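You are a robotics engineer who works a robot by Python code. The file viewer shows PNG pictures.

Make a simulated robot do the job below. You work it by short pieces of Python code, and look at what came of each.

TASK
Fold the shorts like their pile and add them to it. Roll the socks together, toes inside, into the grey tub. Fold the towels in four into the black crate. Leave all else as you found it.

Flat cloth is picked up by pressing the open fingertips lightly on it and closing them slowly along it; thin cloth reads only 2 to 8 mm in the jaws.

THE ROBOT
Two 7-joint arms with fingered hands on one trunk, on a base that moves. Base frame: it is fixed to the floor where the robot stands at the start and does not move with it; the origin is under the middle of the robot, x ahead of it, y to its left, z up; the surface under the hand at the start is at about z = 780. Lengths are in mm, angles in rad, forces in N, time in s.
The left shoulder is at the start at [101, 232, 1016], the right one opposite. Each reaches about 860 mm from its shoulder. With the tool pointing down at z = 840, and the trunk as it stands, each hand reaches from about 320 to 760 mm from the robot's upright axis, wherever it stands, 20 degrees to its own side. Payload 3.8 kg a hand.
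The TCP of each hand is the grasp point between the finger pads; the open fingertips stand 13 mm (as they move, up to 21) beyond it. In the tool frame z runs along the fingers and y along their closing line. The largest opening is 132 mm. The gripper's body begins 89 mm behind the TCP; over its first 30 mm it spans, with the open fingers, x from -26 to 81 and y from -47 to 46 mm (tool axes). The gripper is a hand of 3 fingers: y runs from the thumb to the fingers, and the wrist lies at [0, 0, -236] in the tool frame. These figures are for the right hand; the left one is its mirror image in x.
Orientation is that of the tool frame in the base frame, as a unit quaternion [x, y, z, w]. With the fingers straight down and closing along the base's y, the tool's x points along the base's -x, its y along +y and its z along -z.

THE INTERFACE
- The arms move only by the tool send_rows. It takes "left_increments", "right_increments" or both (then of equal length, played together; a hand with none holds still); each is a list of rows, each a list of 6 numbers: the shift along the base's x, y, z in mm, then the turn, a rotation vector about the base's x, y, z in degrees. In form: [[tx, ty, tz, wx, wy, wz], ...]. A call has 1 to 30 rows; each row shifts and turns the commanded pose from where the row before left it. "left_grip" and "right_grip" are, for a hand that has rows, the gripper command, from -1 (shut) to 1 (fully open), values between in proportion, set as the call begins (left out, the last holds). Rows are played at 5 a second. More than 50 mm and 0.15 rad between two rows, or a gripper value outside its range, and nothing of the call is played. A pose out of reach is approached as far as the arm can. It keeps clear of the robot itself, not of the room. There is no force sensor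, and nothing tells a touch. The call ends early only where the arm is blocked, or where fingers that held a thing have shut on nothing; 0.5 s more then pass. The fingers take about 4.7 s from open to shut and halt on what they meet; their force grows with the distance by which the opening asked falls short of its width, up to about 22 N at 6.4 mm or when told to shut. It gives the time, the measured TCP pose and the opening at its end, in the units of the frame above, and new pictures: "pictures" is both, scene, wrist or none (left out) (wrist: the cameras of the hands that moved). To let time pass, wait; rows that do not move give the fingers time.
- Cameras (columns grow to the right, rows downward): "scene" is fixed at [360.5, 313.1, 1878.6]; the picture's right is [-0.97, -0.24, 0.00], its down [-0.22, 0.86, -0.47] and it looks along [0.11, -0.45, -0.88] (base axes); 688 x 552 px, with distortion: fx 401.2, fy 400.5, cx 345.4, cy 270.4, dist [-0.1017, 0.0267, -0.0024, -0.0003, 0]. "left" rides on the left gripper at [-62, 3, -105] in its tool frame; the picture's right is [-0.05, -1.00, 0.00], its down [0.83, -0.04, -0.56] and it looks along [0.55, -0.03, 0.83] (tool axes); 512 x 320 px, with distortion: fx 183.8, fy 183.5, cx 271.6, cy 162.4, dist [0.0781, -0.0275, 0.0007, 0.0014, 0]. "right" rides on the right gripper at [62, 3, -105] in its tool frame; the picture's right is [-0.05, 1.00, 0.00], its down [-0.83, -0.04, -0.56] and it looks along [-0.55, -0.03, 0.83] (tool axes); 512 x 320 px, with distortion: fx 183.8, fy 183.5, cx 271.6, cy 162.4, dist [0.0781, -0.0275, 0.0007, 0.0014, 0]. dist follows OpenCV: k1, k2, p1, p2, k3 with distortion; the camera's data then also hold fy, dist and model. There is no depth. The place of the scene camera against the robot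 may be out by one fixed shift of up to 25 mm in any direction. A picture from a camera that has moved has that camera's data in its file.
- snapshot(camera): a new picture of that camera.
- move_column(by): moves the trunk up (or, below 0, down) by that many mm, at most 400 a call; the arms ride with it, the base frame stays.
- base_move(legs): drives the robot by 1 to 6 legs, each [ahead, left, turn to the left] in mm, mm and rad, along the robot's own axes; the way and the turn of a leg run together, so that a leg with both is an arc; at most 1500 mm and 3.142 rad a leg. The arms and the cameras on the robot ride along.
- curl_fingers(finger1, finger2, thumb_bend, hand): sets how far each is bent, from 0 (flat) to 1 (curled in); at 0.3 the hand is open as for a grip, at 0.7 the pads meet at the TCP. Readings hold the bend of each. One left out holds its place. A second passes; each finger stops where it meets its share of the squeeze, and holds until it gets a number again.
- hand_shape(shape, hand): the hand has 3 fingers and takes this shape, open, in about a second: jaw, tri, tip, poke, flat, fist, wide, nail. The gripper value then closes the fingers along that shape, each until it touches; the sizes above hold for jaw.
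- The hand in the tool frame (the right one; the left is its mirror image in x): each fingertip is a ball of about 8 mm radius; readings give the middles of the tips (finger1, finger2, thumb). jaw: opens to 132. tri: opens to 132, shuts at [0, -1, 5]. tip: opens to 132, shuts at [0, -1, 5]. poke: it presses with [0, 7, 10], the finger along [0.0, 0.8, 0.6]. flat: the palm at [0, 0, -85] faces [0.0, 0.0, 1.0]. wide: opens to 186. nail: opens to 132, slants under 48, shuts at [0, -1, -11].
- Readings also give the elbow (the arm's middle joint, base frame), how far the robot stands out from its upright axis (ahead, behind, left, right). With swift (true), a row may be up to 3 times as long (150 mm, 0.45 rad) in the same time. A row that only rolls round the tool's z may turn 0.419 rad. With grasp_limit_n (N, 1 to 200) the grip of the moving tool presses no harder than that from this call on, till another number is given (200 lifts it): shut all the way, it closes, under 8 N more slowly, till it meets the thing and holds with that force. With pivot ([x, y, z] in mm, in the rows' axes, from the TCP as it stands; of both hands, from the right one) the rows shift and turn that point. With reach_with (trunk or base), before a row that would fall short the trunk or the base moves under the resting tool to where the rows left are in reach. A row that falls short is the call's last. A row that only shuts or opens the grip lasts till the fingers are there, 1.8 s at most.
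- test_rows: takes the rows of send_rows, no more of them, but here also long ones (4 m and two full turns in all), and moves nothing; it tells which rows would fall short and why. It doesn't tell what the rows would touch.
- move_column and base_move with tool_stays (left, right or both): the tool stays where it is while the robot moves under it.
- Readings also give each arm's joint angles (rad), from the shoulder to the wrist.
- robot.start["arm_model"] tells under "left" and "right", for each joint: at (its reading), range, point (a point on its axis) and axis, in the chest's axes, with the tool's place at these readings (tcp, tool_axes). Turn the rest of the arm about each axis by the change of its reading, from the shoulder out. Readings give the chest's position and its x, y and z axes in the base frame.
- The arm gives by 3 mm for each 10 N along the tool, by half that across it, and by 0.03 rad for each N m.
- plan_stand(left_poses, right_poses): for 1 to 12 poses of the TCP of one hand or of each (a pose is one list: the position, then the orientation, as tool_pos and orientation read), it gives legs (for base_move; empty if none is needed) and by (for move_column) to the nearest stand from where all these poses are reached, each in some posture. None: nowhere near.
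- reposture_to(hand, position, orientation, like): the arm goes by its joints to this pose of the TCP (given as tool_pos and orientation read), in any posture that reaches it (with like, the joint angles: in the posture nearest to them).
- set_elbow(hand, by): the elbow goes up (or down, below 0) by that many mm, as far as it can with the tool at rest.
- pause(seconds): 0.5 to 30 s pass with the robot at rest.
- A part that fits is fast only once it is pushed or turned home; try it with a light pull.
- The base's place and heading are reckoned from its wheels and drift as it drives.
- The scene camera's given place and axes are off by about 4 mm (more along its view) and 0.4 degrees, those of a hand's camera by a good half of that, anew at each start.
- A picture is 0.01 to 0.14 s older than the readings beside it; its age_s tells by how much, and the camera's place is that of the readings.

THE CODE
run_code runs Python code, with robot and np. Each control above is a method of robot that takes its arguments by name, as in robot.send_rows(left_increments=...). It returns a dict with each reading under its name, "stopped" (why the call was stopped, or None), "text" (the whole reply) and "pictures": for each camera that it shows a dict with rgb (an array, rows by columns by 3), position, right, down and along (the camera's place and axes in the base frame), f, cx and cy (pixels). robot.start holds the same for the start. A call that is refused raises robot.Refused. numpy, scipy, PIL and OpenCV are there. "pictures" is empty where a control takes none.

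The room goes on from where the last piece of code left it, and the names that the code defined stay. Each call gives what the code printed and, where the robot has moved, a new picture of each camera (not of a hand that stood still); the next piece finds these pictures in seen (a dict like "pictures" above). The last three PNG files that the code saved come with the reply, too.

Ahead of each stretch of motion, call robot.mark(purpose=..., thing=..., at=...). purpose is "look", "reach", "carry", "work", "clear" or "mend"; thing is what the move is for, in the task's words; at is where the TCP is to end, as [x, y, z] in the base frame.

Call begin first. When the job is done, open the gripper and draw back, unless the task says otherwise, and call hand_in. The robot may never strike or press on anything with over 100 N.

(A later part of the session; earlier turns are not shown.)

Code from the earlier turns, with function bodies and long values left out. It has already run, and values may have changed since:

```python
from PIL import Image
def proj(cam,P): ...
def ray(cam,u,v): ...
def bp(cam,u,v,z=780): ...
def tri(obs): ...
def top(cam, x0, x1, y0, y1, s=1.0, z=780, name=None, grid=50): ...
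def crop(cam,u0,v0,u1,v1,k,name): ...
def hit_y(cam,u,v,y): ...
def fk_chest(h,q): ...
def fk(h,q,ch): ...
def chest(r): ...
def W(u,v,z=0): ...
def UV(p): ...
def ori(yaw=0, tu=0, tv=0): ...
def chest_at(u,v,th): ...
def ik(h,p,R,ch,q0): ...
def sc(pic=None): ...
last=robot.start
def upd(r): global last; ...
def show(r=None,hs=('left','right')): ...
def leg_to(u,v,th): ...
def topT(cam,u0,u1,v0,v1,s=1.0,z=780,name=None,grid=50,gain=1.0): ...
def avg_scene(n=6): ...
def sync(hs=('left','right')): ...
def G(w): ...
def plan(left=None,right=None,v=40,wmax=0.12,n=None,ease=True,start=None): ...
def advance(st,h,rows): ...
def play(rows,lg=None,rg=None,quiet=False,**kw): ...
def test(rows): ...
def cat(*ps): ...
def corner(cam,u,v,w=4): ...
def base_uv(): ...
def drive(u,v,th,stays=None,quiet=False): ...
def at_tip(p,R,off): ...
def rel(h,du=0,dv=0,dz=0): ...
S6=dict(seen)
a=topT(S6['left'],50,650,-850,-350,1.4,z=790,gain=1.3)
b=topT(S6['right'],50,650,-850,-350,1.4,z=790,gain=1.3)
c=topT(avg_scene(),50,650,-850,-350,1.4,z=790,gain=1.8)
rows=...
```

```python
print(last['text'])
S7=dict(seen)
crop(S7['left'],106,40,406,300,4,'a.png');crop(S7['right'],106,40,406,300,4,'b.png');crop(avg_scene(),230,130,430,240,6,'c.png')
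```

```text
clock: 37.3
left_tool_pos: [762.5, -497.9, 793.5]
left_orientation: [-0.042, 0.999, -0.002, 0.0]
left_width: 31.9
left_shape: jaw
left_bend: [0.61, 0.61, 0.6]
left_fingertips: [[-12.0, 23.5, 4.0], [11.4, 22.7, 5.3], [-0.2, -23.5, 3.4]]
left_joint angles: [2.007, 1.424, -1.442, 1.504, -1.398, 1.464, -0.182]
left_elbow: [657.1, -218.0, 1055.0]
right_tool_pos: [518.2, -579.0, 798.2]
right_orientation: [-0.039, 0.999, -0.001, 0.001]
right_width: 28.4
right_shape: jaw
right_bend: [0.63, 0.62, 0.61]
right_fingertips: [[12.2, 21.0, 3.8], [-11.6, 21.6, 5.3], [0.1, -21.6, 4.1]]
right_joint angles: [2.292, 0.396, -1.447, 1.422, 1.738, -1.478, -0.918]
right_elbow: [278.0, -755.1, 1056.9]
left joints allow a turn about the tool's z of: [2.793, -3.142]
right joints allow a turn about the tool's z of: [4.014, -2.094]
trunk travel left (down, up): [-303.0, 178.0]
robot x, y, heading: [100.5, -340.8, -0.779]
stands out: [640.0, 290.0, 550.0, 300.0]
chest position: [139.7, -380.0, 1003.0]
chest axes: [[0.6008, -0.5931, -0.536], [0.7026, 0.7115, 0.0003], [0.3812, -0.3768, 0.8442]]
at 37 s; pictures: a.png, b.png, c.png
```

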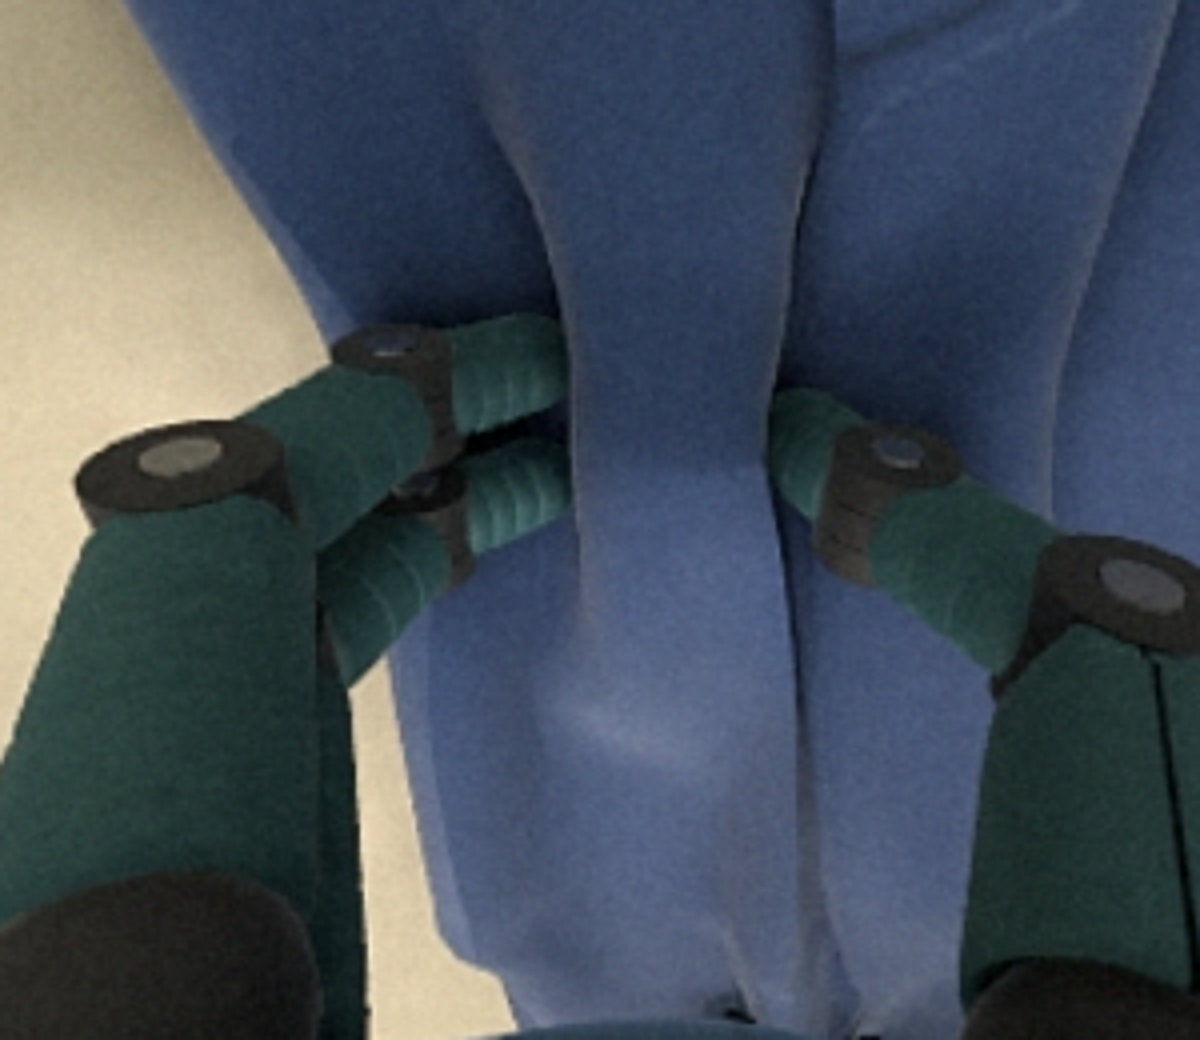

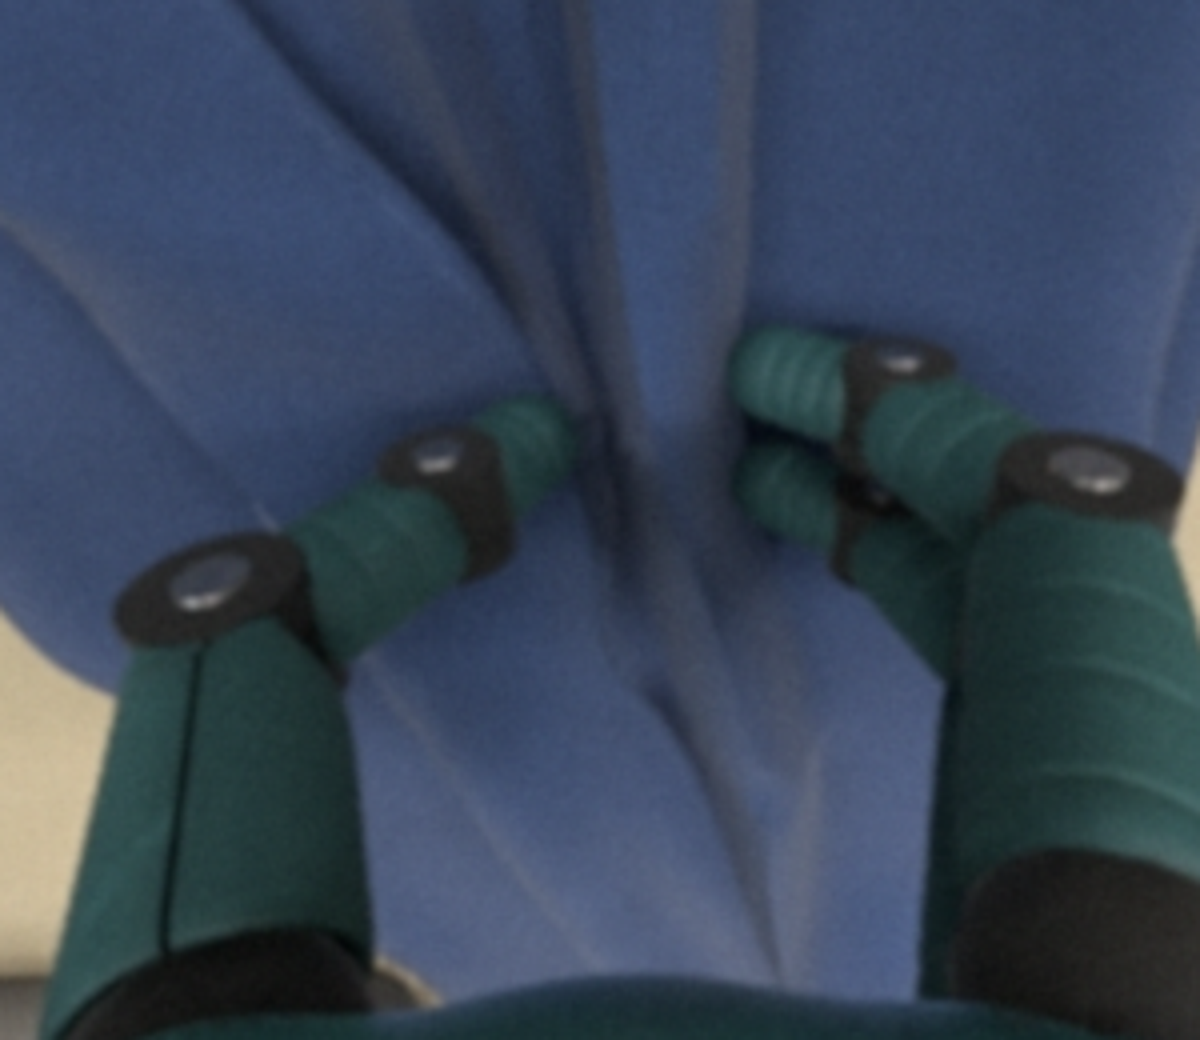

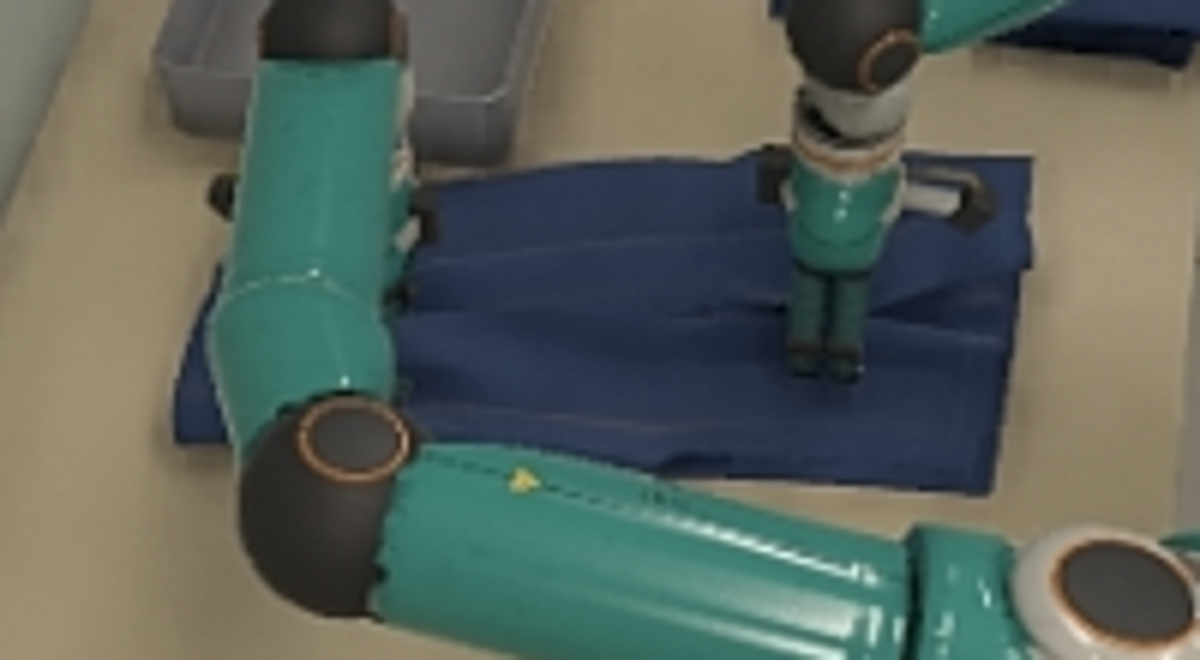

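```python
robot.mark(purpose='mend',thing='shorts',at=W(550,-505,835).tolist())
r=play(plan(left=[rel('left',0,0,22)],right=[rel('right',0,0,22)],n=2,ease=False),lg=50,rg=50)
rows=plan(left=[rel('left',15,4,22),(W(550,-505,835),ori(0,3))],right=[rel('right',-15,4,20),(W(130,-555,835),ori(0))],v=25)
r=play(rows)
```

```text
t=38.2 N=2 left uvz=[ 460.1 -535.8  814.2] err=[0.1 0.2 0.2] [-0.1  0.1  0.1] w=49.3 q=[ 2.04  1.43 -1.42  1.5  -1.39  1.52 -0.18] tips=[[-12.2, 32.0, 4.5], [11.8, 33.7, 5.0], [0.5, -34.3, 4.6]]
t=38.2 N=2 right uvz=[ 209.4 -598.2  818.2] err=[-0.6 -0.2 -0.5] [-0.  -0.  -0.1] w=49.5 q=[ 2.32  0.4  -1.42  1.42  1.76 -1.51 -0.92] tips=[[11.6, 32.8, 4.7], [-11.9, 31.3, 5.6], [-0.5, -34.1, 4.4]]
t=39.7 N=6 left uvz=[ 550.1 -504.4  835.1] err=[0.1 0.6 0.1] [0.1 0.4 0.1] w=49.5 q=[ 2.04  1.42 -1.41  1.19 -1.43  1.57 -0.48] tips=[[-12.2, 32.9, 4.9], [11.8, 33.7, 5.0], [0.5, -34.3, 4.6]]
t=39.7 N=6 right uvz=[ 129.8 -554.8  834.8] err=[-0.2  0.2 -0.2] [-0.1 -0.1 -0.1] w=49.9 q=[ 2.35  0.52 -1.38  1.81  1.79 -1.49 -0.64] tips=[[11.6, 32.8, 4.7], [-12.7, 33.2, 4.7], [-0.5, -34.1, 4.4]]
at 40 s; pictures: scene, right, left
```

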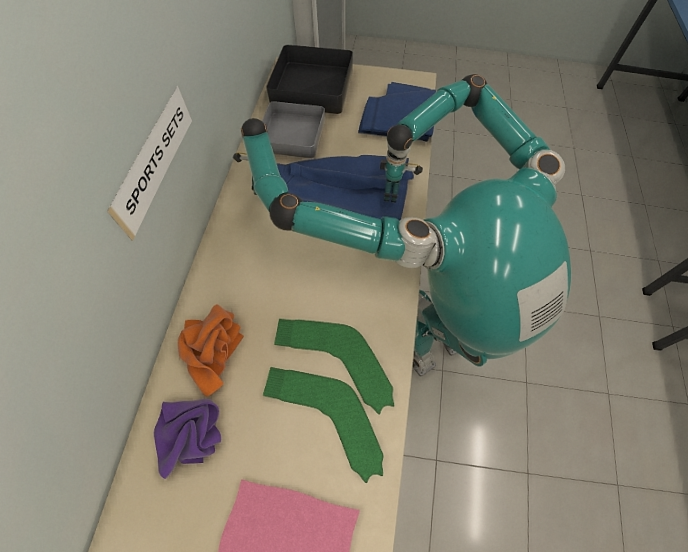

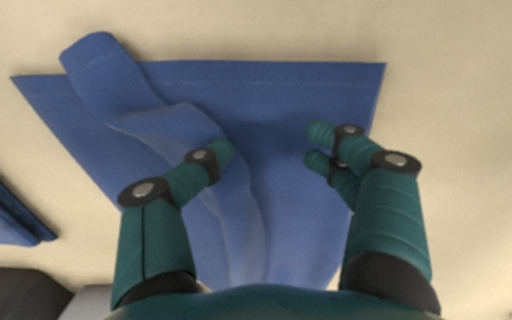

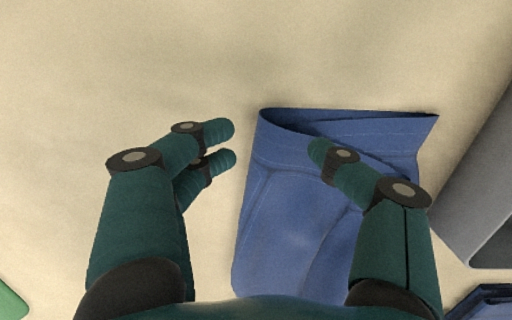

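```python
S8=dict(seen)
a=topT(S8['left'],20,650,-820,-380,1.4,z=786,gain=1.3);b=topT(S8['right'],20,650,-820,-380,1.4,z=786,gain=1.3);cs=avg_scene();c=topT(cs,20,650,-820,-380,1.4,z=786,gain=1.8)
Image.fromarray(np.hstack([a,b,c])).save('d.png')
crop(cs,230,130,430,240,6,'e.png');crop(S8['right'],0,0,420,300,3,'f.png')
```

```text
at 40 s; pictures: d.png, e.png, f.png
```

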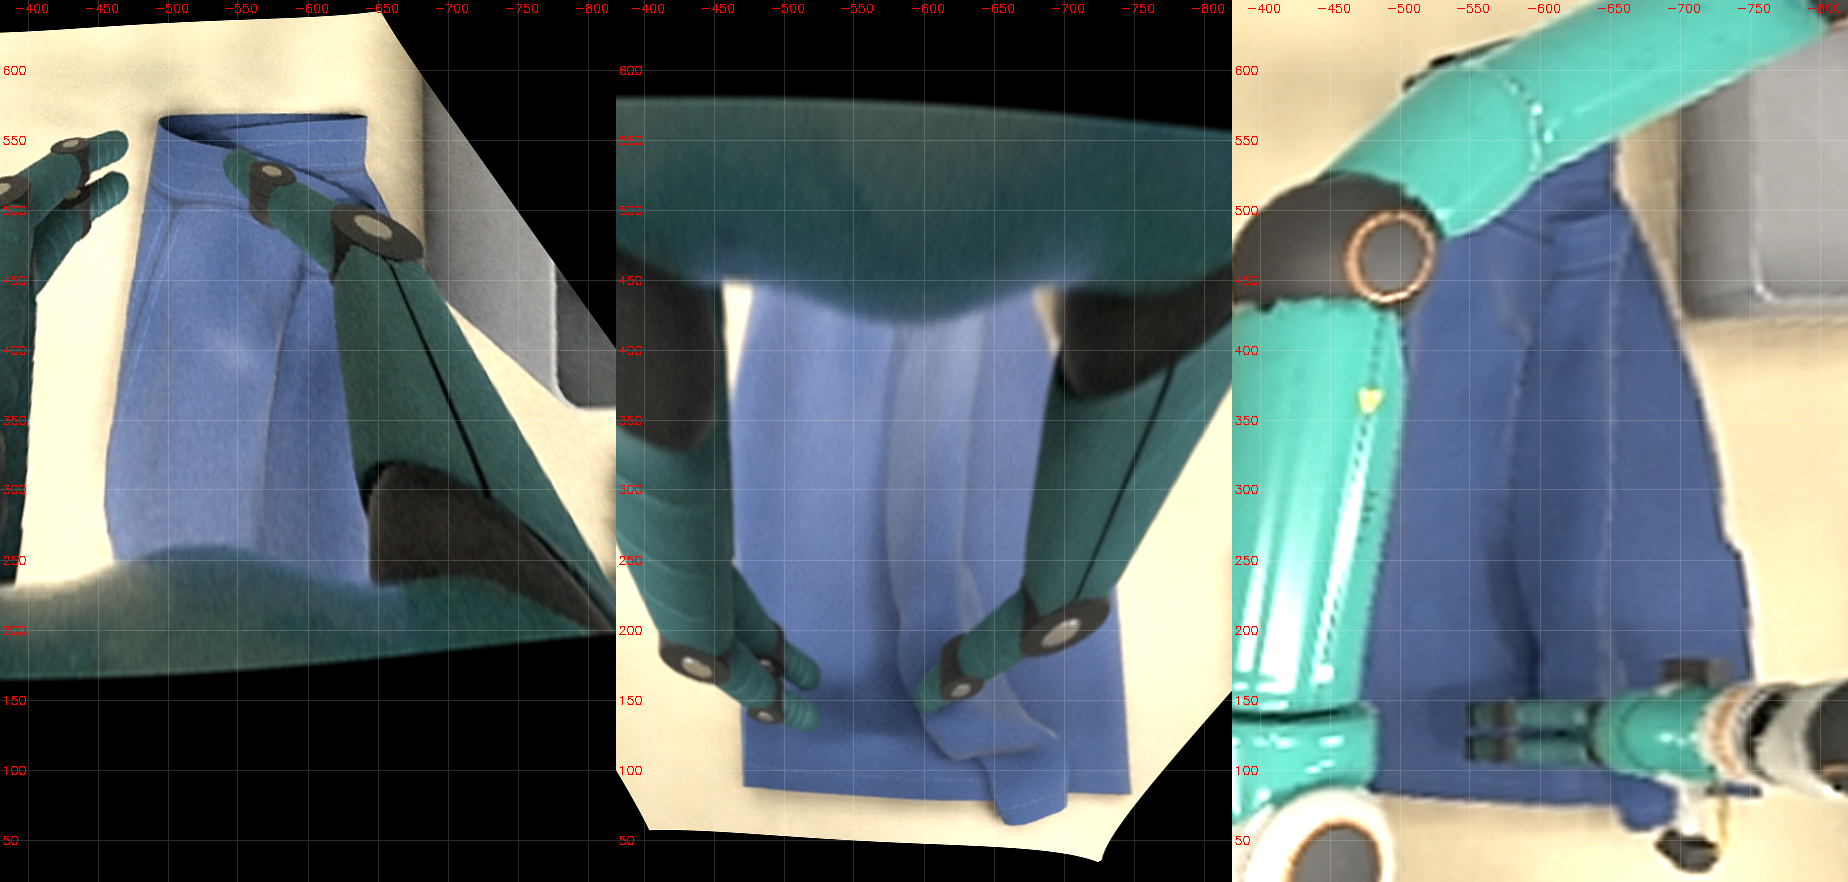

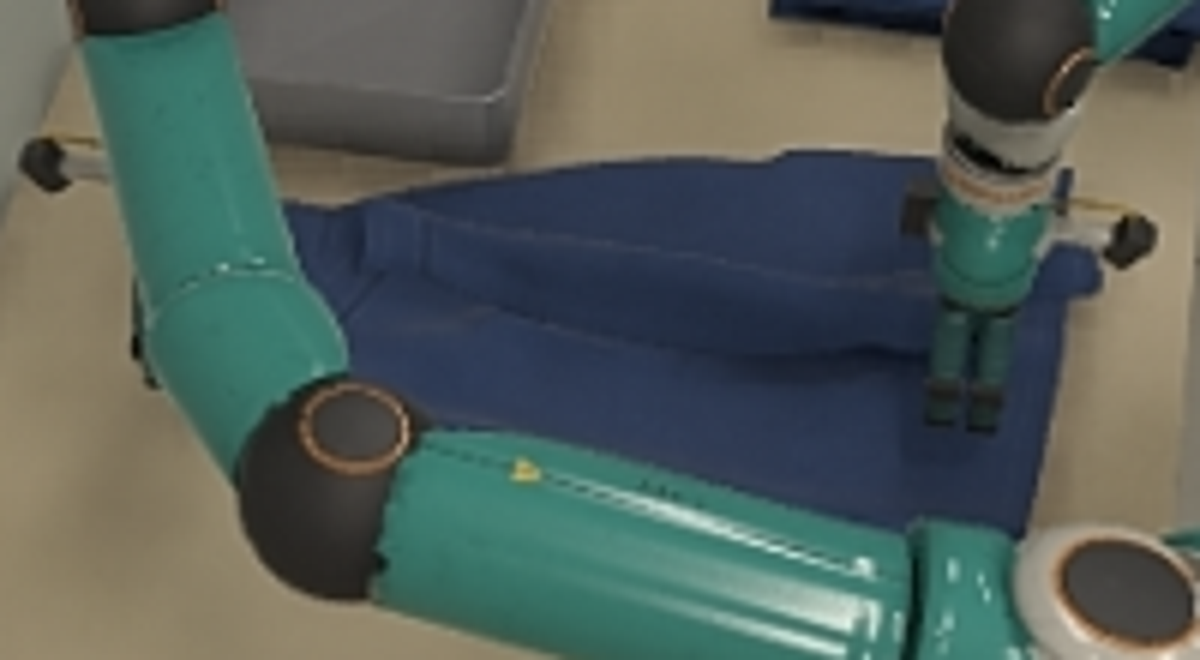

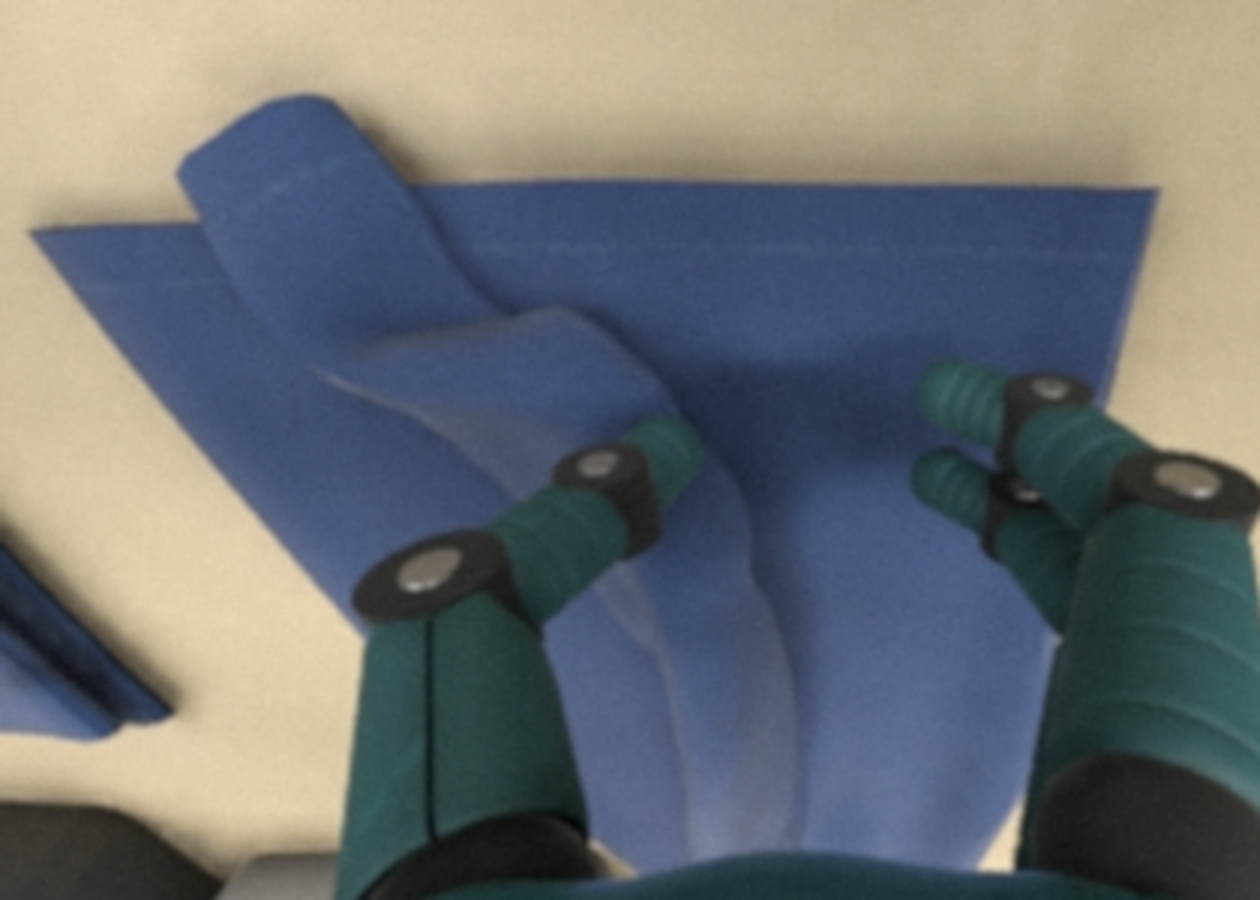

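```python
def avg_cam(h,n=6):
    cs=[robot.snapshot(camera=h)['pictures'][h] for _ in range(n)]; c=dict(cs[-1]); c['rgb']=np.mean([x['rgb'].astype(float) for x in cs],0).round().astype(np.uint8); return c
def cropg(cam,u0,v0,u1,v1,k,name,lo=None,hi=None):
    im=cam['rgb'][v0:v1,u0:u1].astype(float)
    if lo is not None: im=np.clip((im-lo)/(hi-lo)*255,0,255)
    Image.fromarray(im.astype(np.uint8)).resize(((u1-u0)*k,(v1-v0)*k),Image.BICUBIC).save(name)
cl=avg_cam('left');cr=avg_cam('right')
cropg(cl,210,90,450,310,5,'a.png',20,190);cropg(cr,40,20,320,300,4,'b.png',20,190)
```

```text
at 40 s; pictures: a.png, b.png
```

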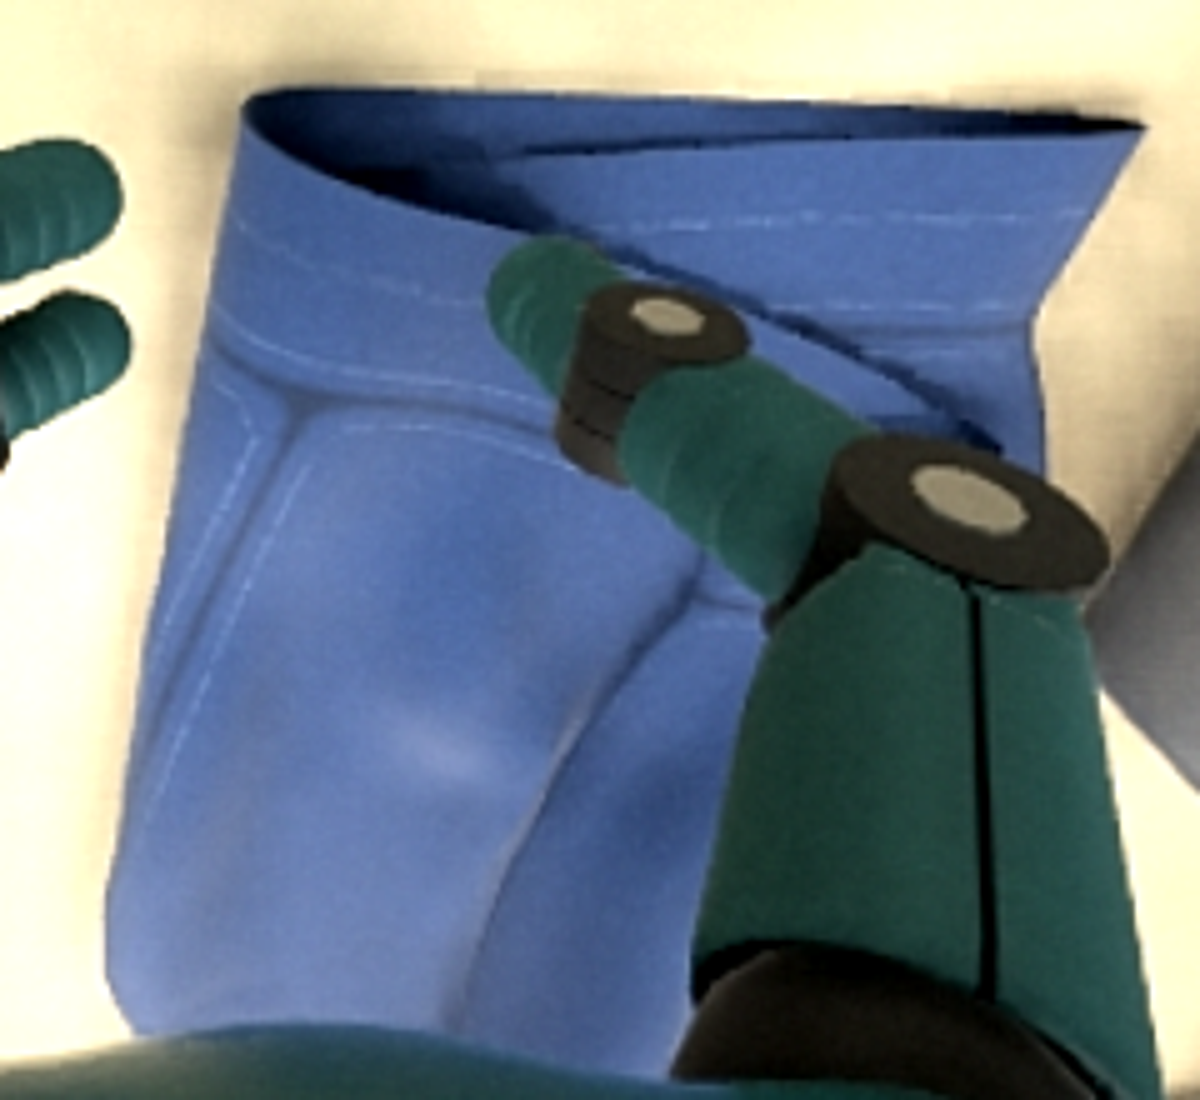

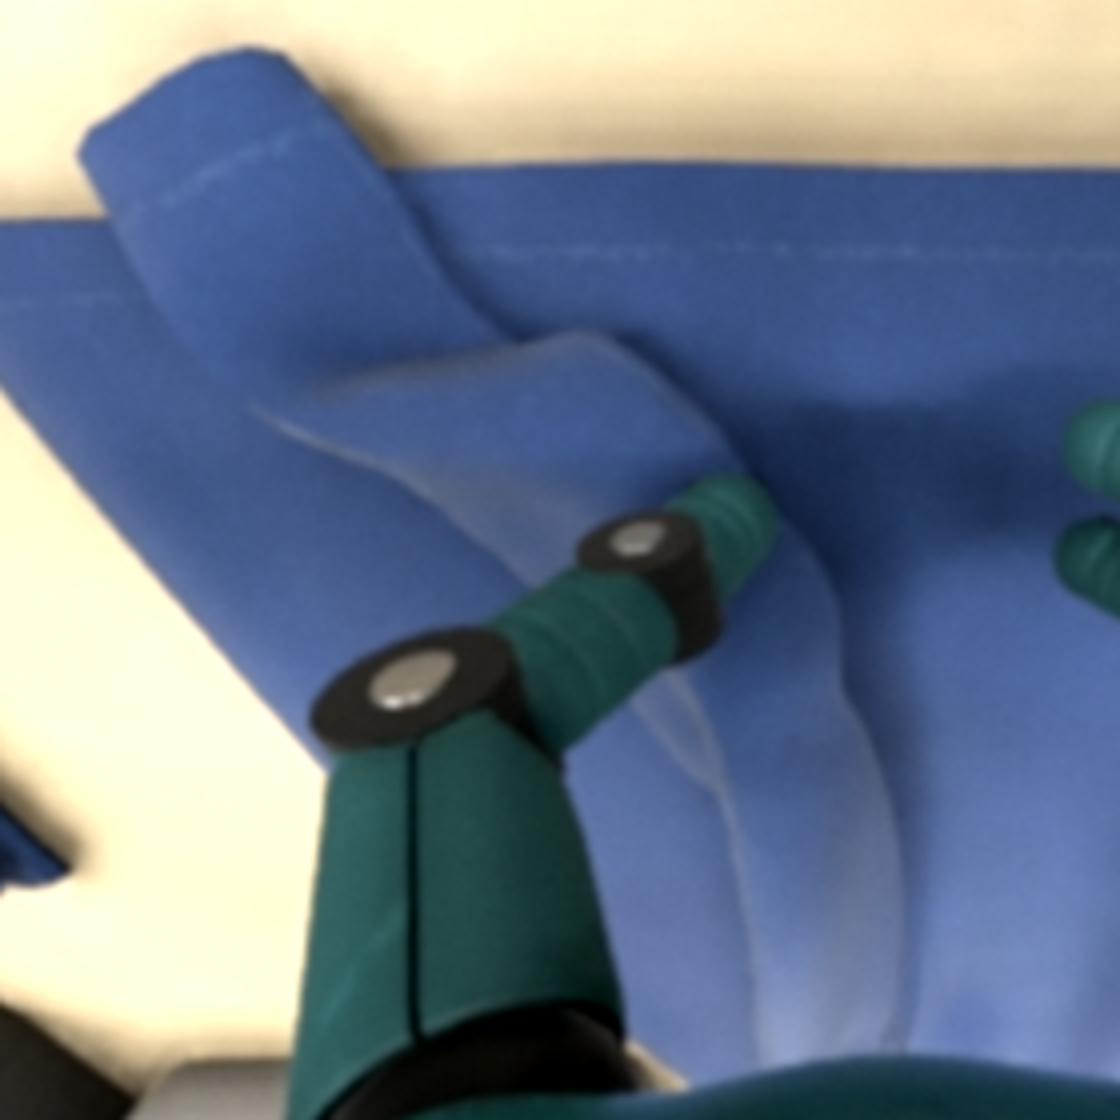

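```python
robot.mark(purpose='mend',thing='shorts',at=W(170,-605,842).tolist())
r=play(plan(right=[W(170,-605,842)],v=20))
cropg(sc(),230,130,430,240,6,'a.png',10,170)
```

```text
t=41.5 N=5 right uvz=[ 169.8 -605.3  841.1] err=[-0.2 -0.3 -0.9] [ 0.  -0.  -0.1] w=49.9 q=[ 2.33  0.53 -1.4   1.61  1.79 -1.53 -0.85] tips=[[11.6, 32.8, 4.7], [-12.7, 33.2, 4.7], [-0.5, -34.1, 4.4]]
at 41 s; pictures: scene, right, a.png
```

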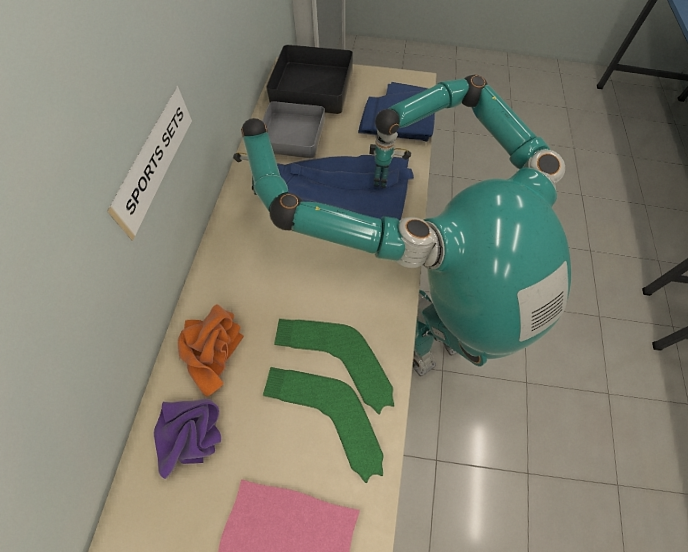

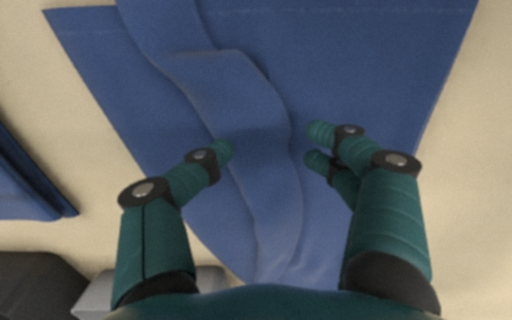

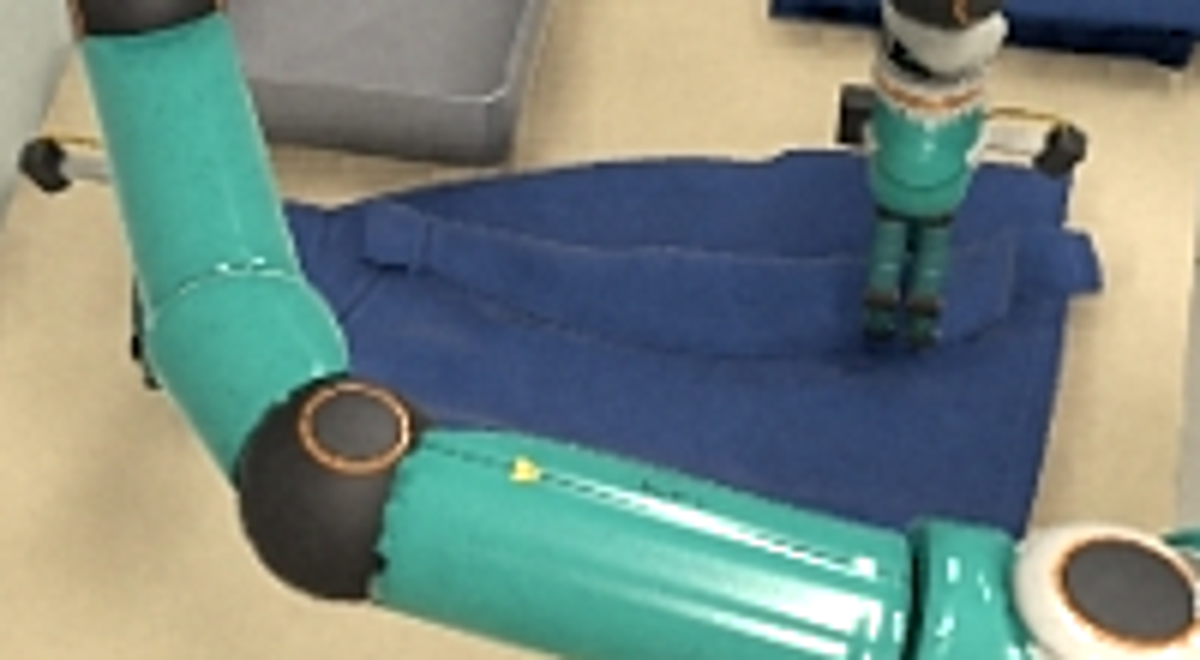

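```python
robot.mark(purpose='mend',thing='shorts',at=W(524,-505,796).tolist())
rows=plan(left=[(W(528,-505,822),ori(0,0,-3)),(W(524,-505,796),ori(0,0,-3))],right=[(W(122,-525,822),ori(0)),(W(116,-518,796.5),ori(0))],v=22)
r=play(rows,lg=44,rg=50)
cropg(robot.snapshot(camera='left')['pictures']['left'],170,70,400,260,5,'a.png',20,200)
```

```text
t=43.5 N=8 left uvz=[ 524.4 -504.9  795.1] err=[ 0.4  0.1 -0.9] [-0.1  0.1  0.1] w=44.9 q=[ 1.93  1.47 -1.39  1.32 -1.37  1.44 -0.42] tips=[[-11.8, 29.0, 4.7], [12.2, 30.0, 4.9], [-0.8, -30.7, 4.7]]
t=43.5 N=8 right uvz=[ 116.1 -517.3  798.7] err=[0.1 0.7 2.2] [ 0.1 -0.2 -0.2] w=49.9 q=[ 2.32  0.44 -1.43  1.88  1.73 -1.43 -0.5 ] tips=[[11.8, 32.3, 5.1], [-12.4, 32.1, 4.5], [-0.5, -34.1, 4.4]]
at 43 s; pictures: scene, right, left, a.png
```

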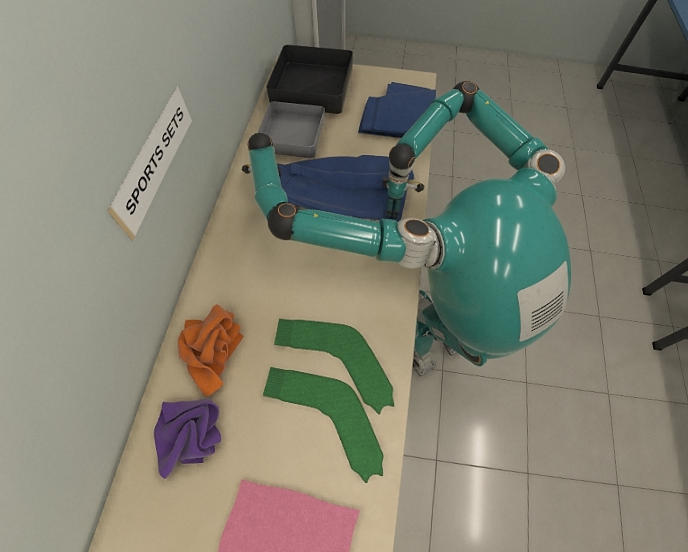

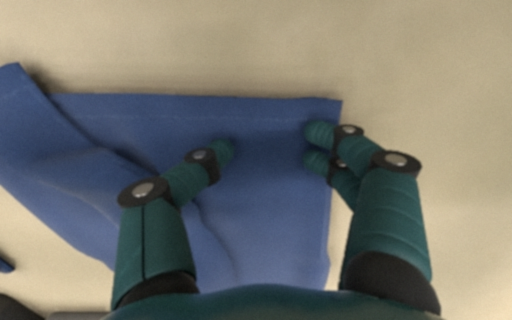

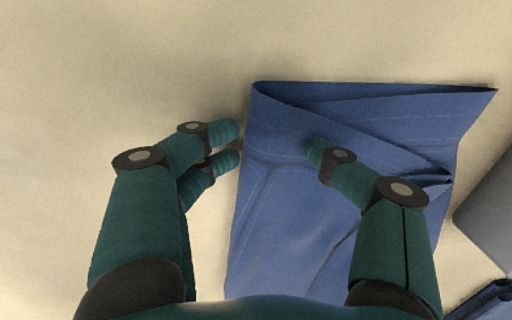

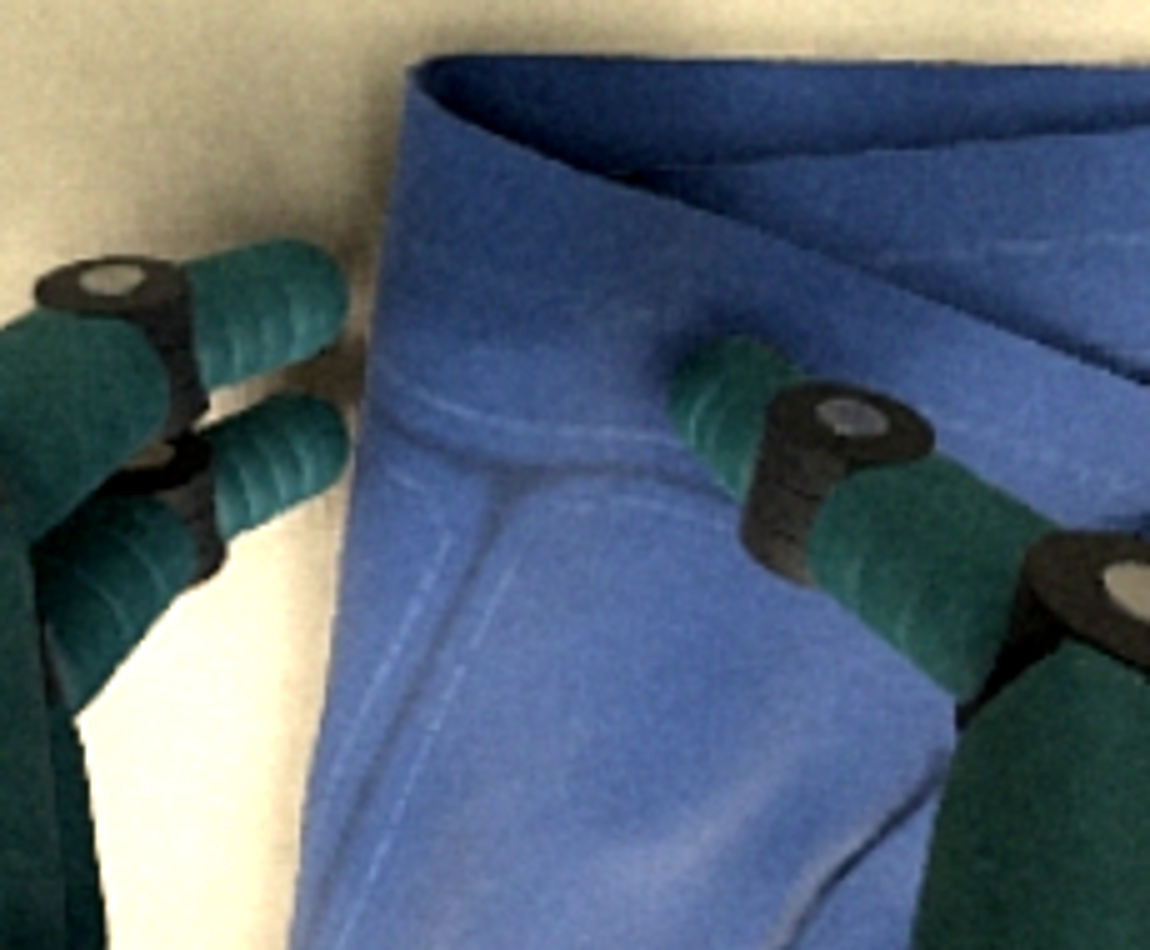

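```python
rows=plan(left=[rel('left',0,10,-.7)],right=[rel('right',0,-10,0)],n=9,ease=False)
rows=cat(rows,{h:np.zeros((1,6)) for h in rows})
r=play(rows,lg=0,rg=0)
cropg(robot.snapshot(camera='left')['pictures']['left'],170,70,400,260,5,'a.png',20,200)
```

```text
t=46.0 N=10 left uvz=[ 524.1 -494.8  795.1] err=[ 0.1  0.2 -0.2] [-0.2  0.1  0.1] w=0.0 q=[ 1.92  1.5  -1.39  1.35 -1.37  1.44 -0.42] tips=[[-11.8, 4.6, 5.9], [12.0, 4.6, 6.3], [0.5, -13.6, 5.3]]
t=46.0 N=10 right uvz=[ 115.8 -526.8  798.8] err=[-0.2  1.2  2.3] [ 0.1 -0.2 -0.1] w=11.2 q=[ 2.31  0.46 -1.43  1.88  1.72 -1.43 -0.52] tips=[[11.9, 10.5, 5.7], [-11.4, 11.4, 5.1], [0.2, -16.6, 4.4]]
at 46 s; pictures: scene, right, left, a.png
```

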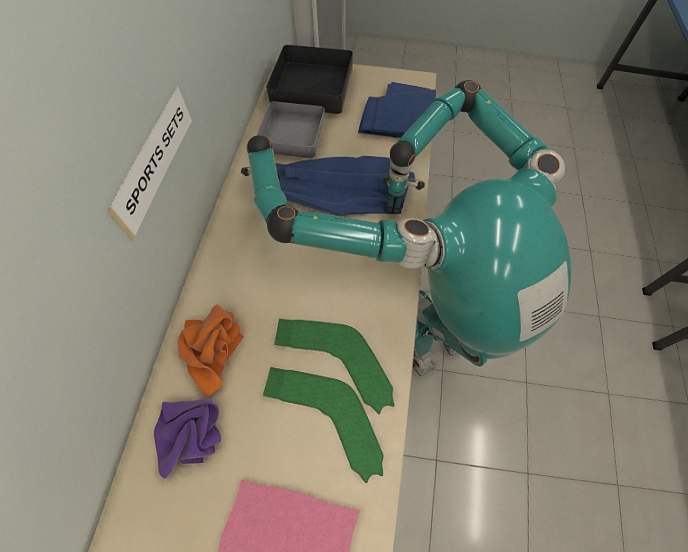

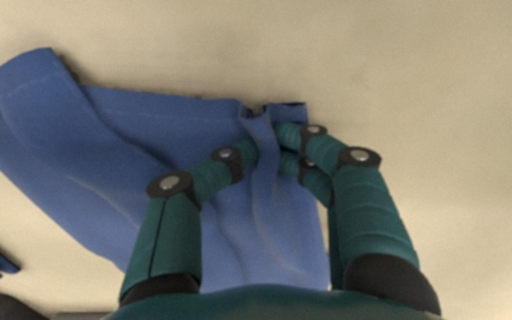

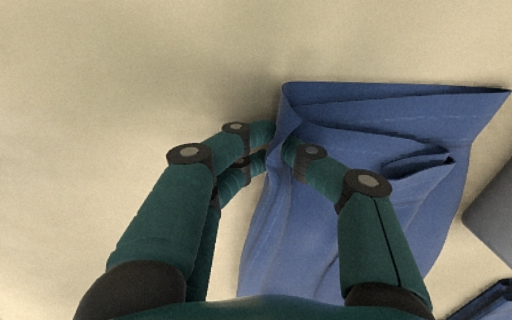

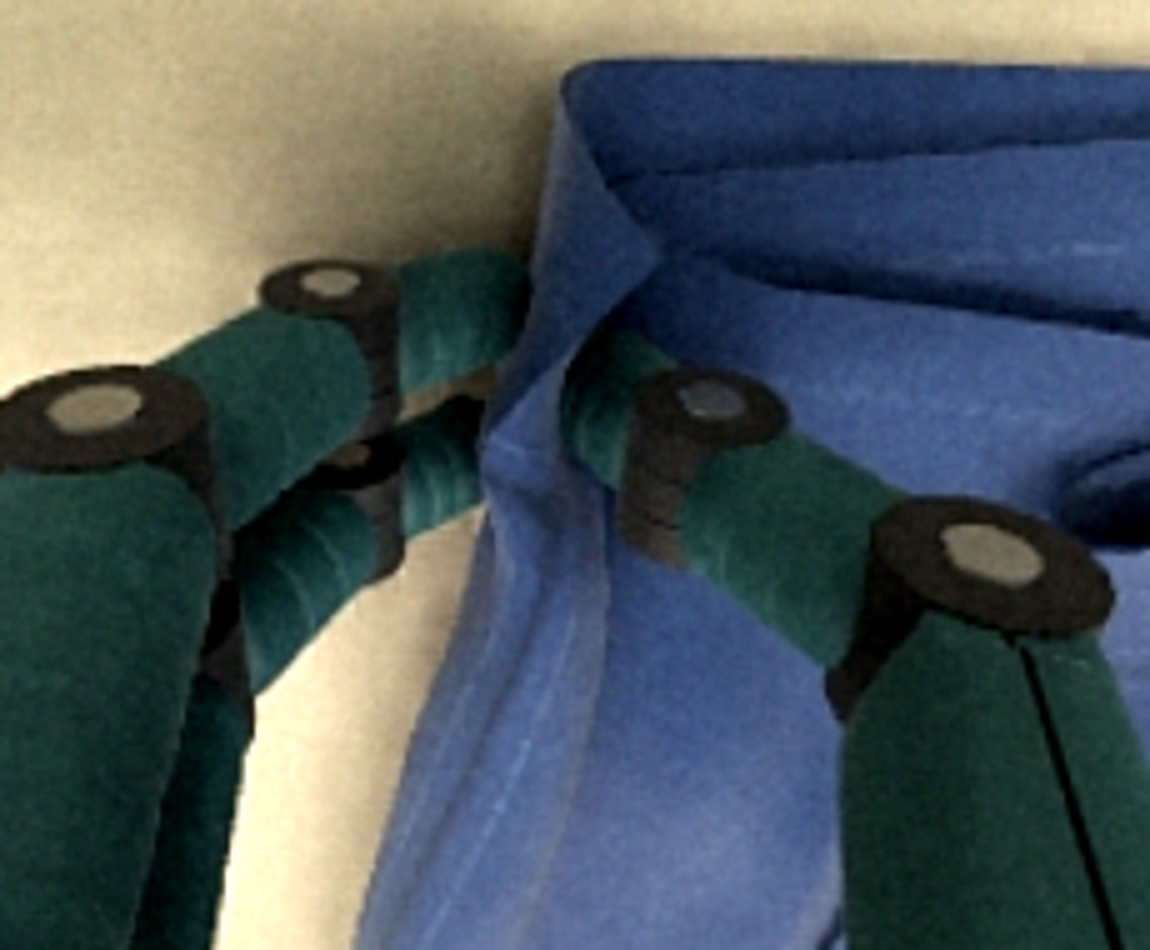

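```python
robot.mark(purpose='mend',thing='shorts',at=W(524,-600,1030).tolist())
rows=plan(left=[(W(524,-510,850),ori(0,2,-5)),(W(524,-560,950),ori(0,5,-10)),(W(524,-600,1030),ori(0,8,-15))],
          right=[(W(119,-548,850),ori(0)),(W(124,-615,950),ori(0)),(W(127,-665,1030),ori(0))],v=32)
t=test(rows);print(t['text'][:100])
if 'every row is in reach' in t: r=play(rows)
cropg(sc(),230,90,430,240,6,'a.png',10,170)
```

```text
every row is in reach
left fingertips at the last pose, as now bent (base frame): [[844.0, -551.0, 1
t=48.9 N=11 left uvz=[ 524.  -600.4 1029. ] err=[-0.  -0.4 -1. ] [-0.1 -0.   0.2] w=0.0 q=[ 2.36  1.26 -1.27  0.99 -1.48  1.71 -0.42] tips=[[-11.8, 4.6, 5.9], [12.2, 3.8, 6.0], [0.4, -11.0, 5.5]]
t=48.9 N=11 right uvz=[ 126.8 -664.6 1029.9] err=[-0.2  0.4 -0.1] [-0.2 -0.   0.2] w=7.9 q=[ 2.56  0.72 -1.22  1.45  2.01 -1.86 -1.03] tips=[[11.9, 7.3, 3.7], [-11.4, 6.5, 3.9], [0.2, -11.2, 2.9]]
at 49 s; pictures: scene, right, left, a.png
```

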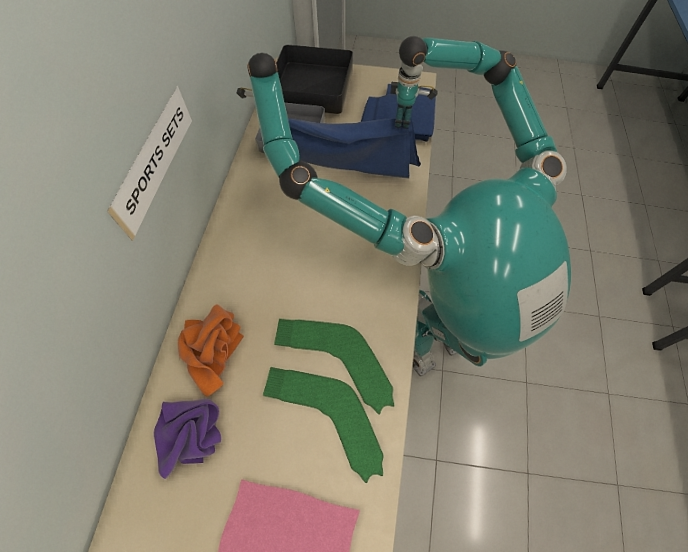

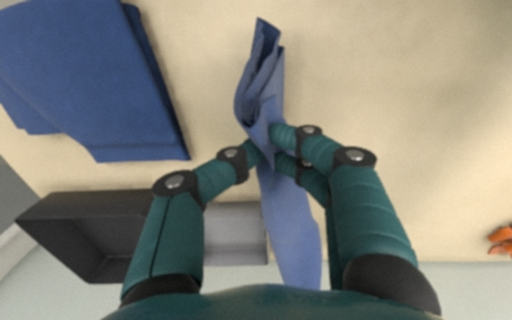

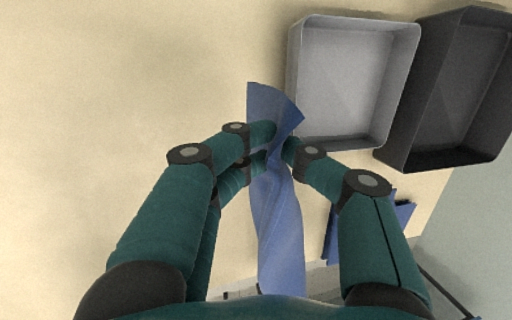

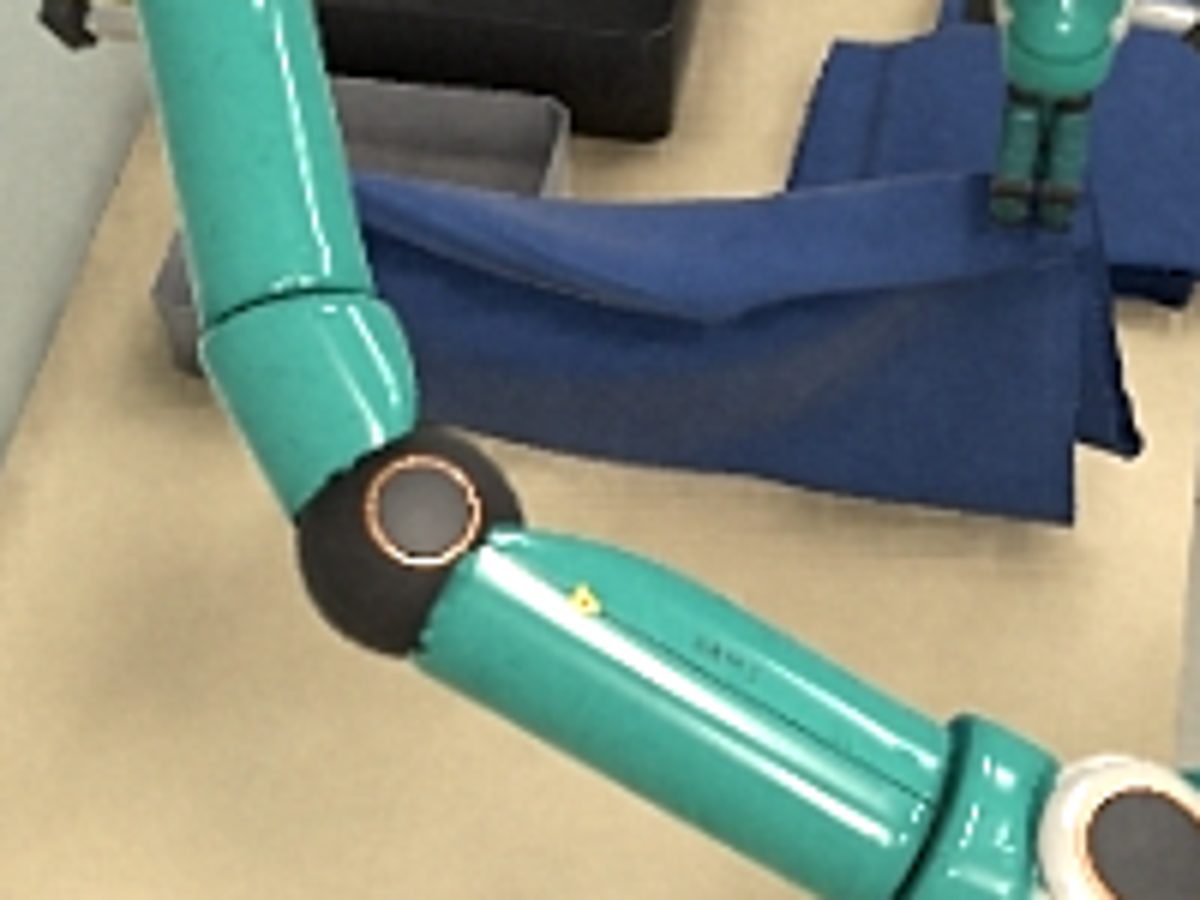

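```python
S9=dict(seen);cr=avg_cam('right');cl=avg_cam('left')
cropg(cr,200,0,340,180,6,'a.png',10,190);cropg(cl,210,60,340,310,4,'b.png',10,190)
print(UV(tri([(cr,257,17),(sc(),230+1138/6,90+448/6)])[0]),UV(tri([(cr,281,46),(sc(),230+1072/6,90+524/6)])[0]))
```

```text
[  43.59 -679.    840.77] [  74.83 -648.54  804.25]
at 53 s; pictures: a.png, b.png
```

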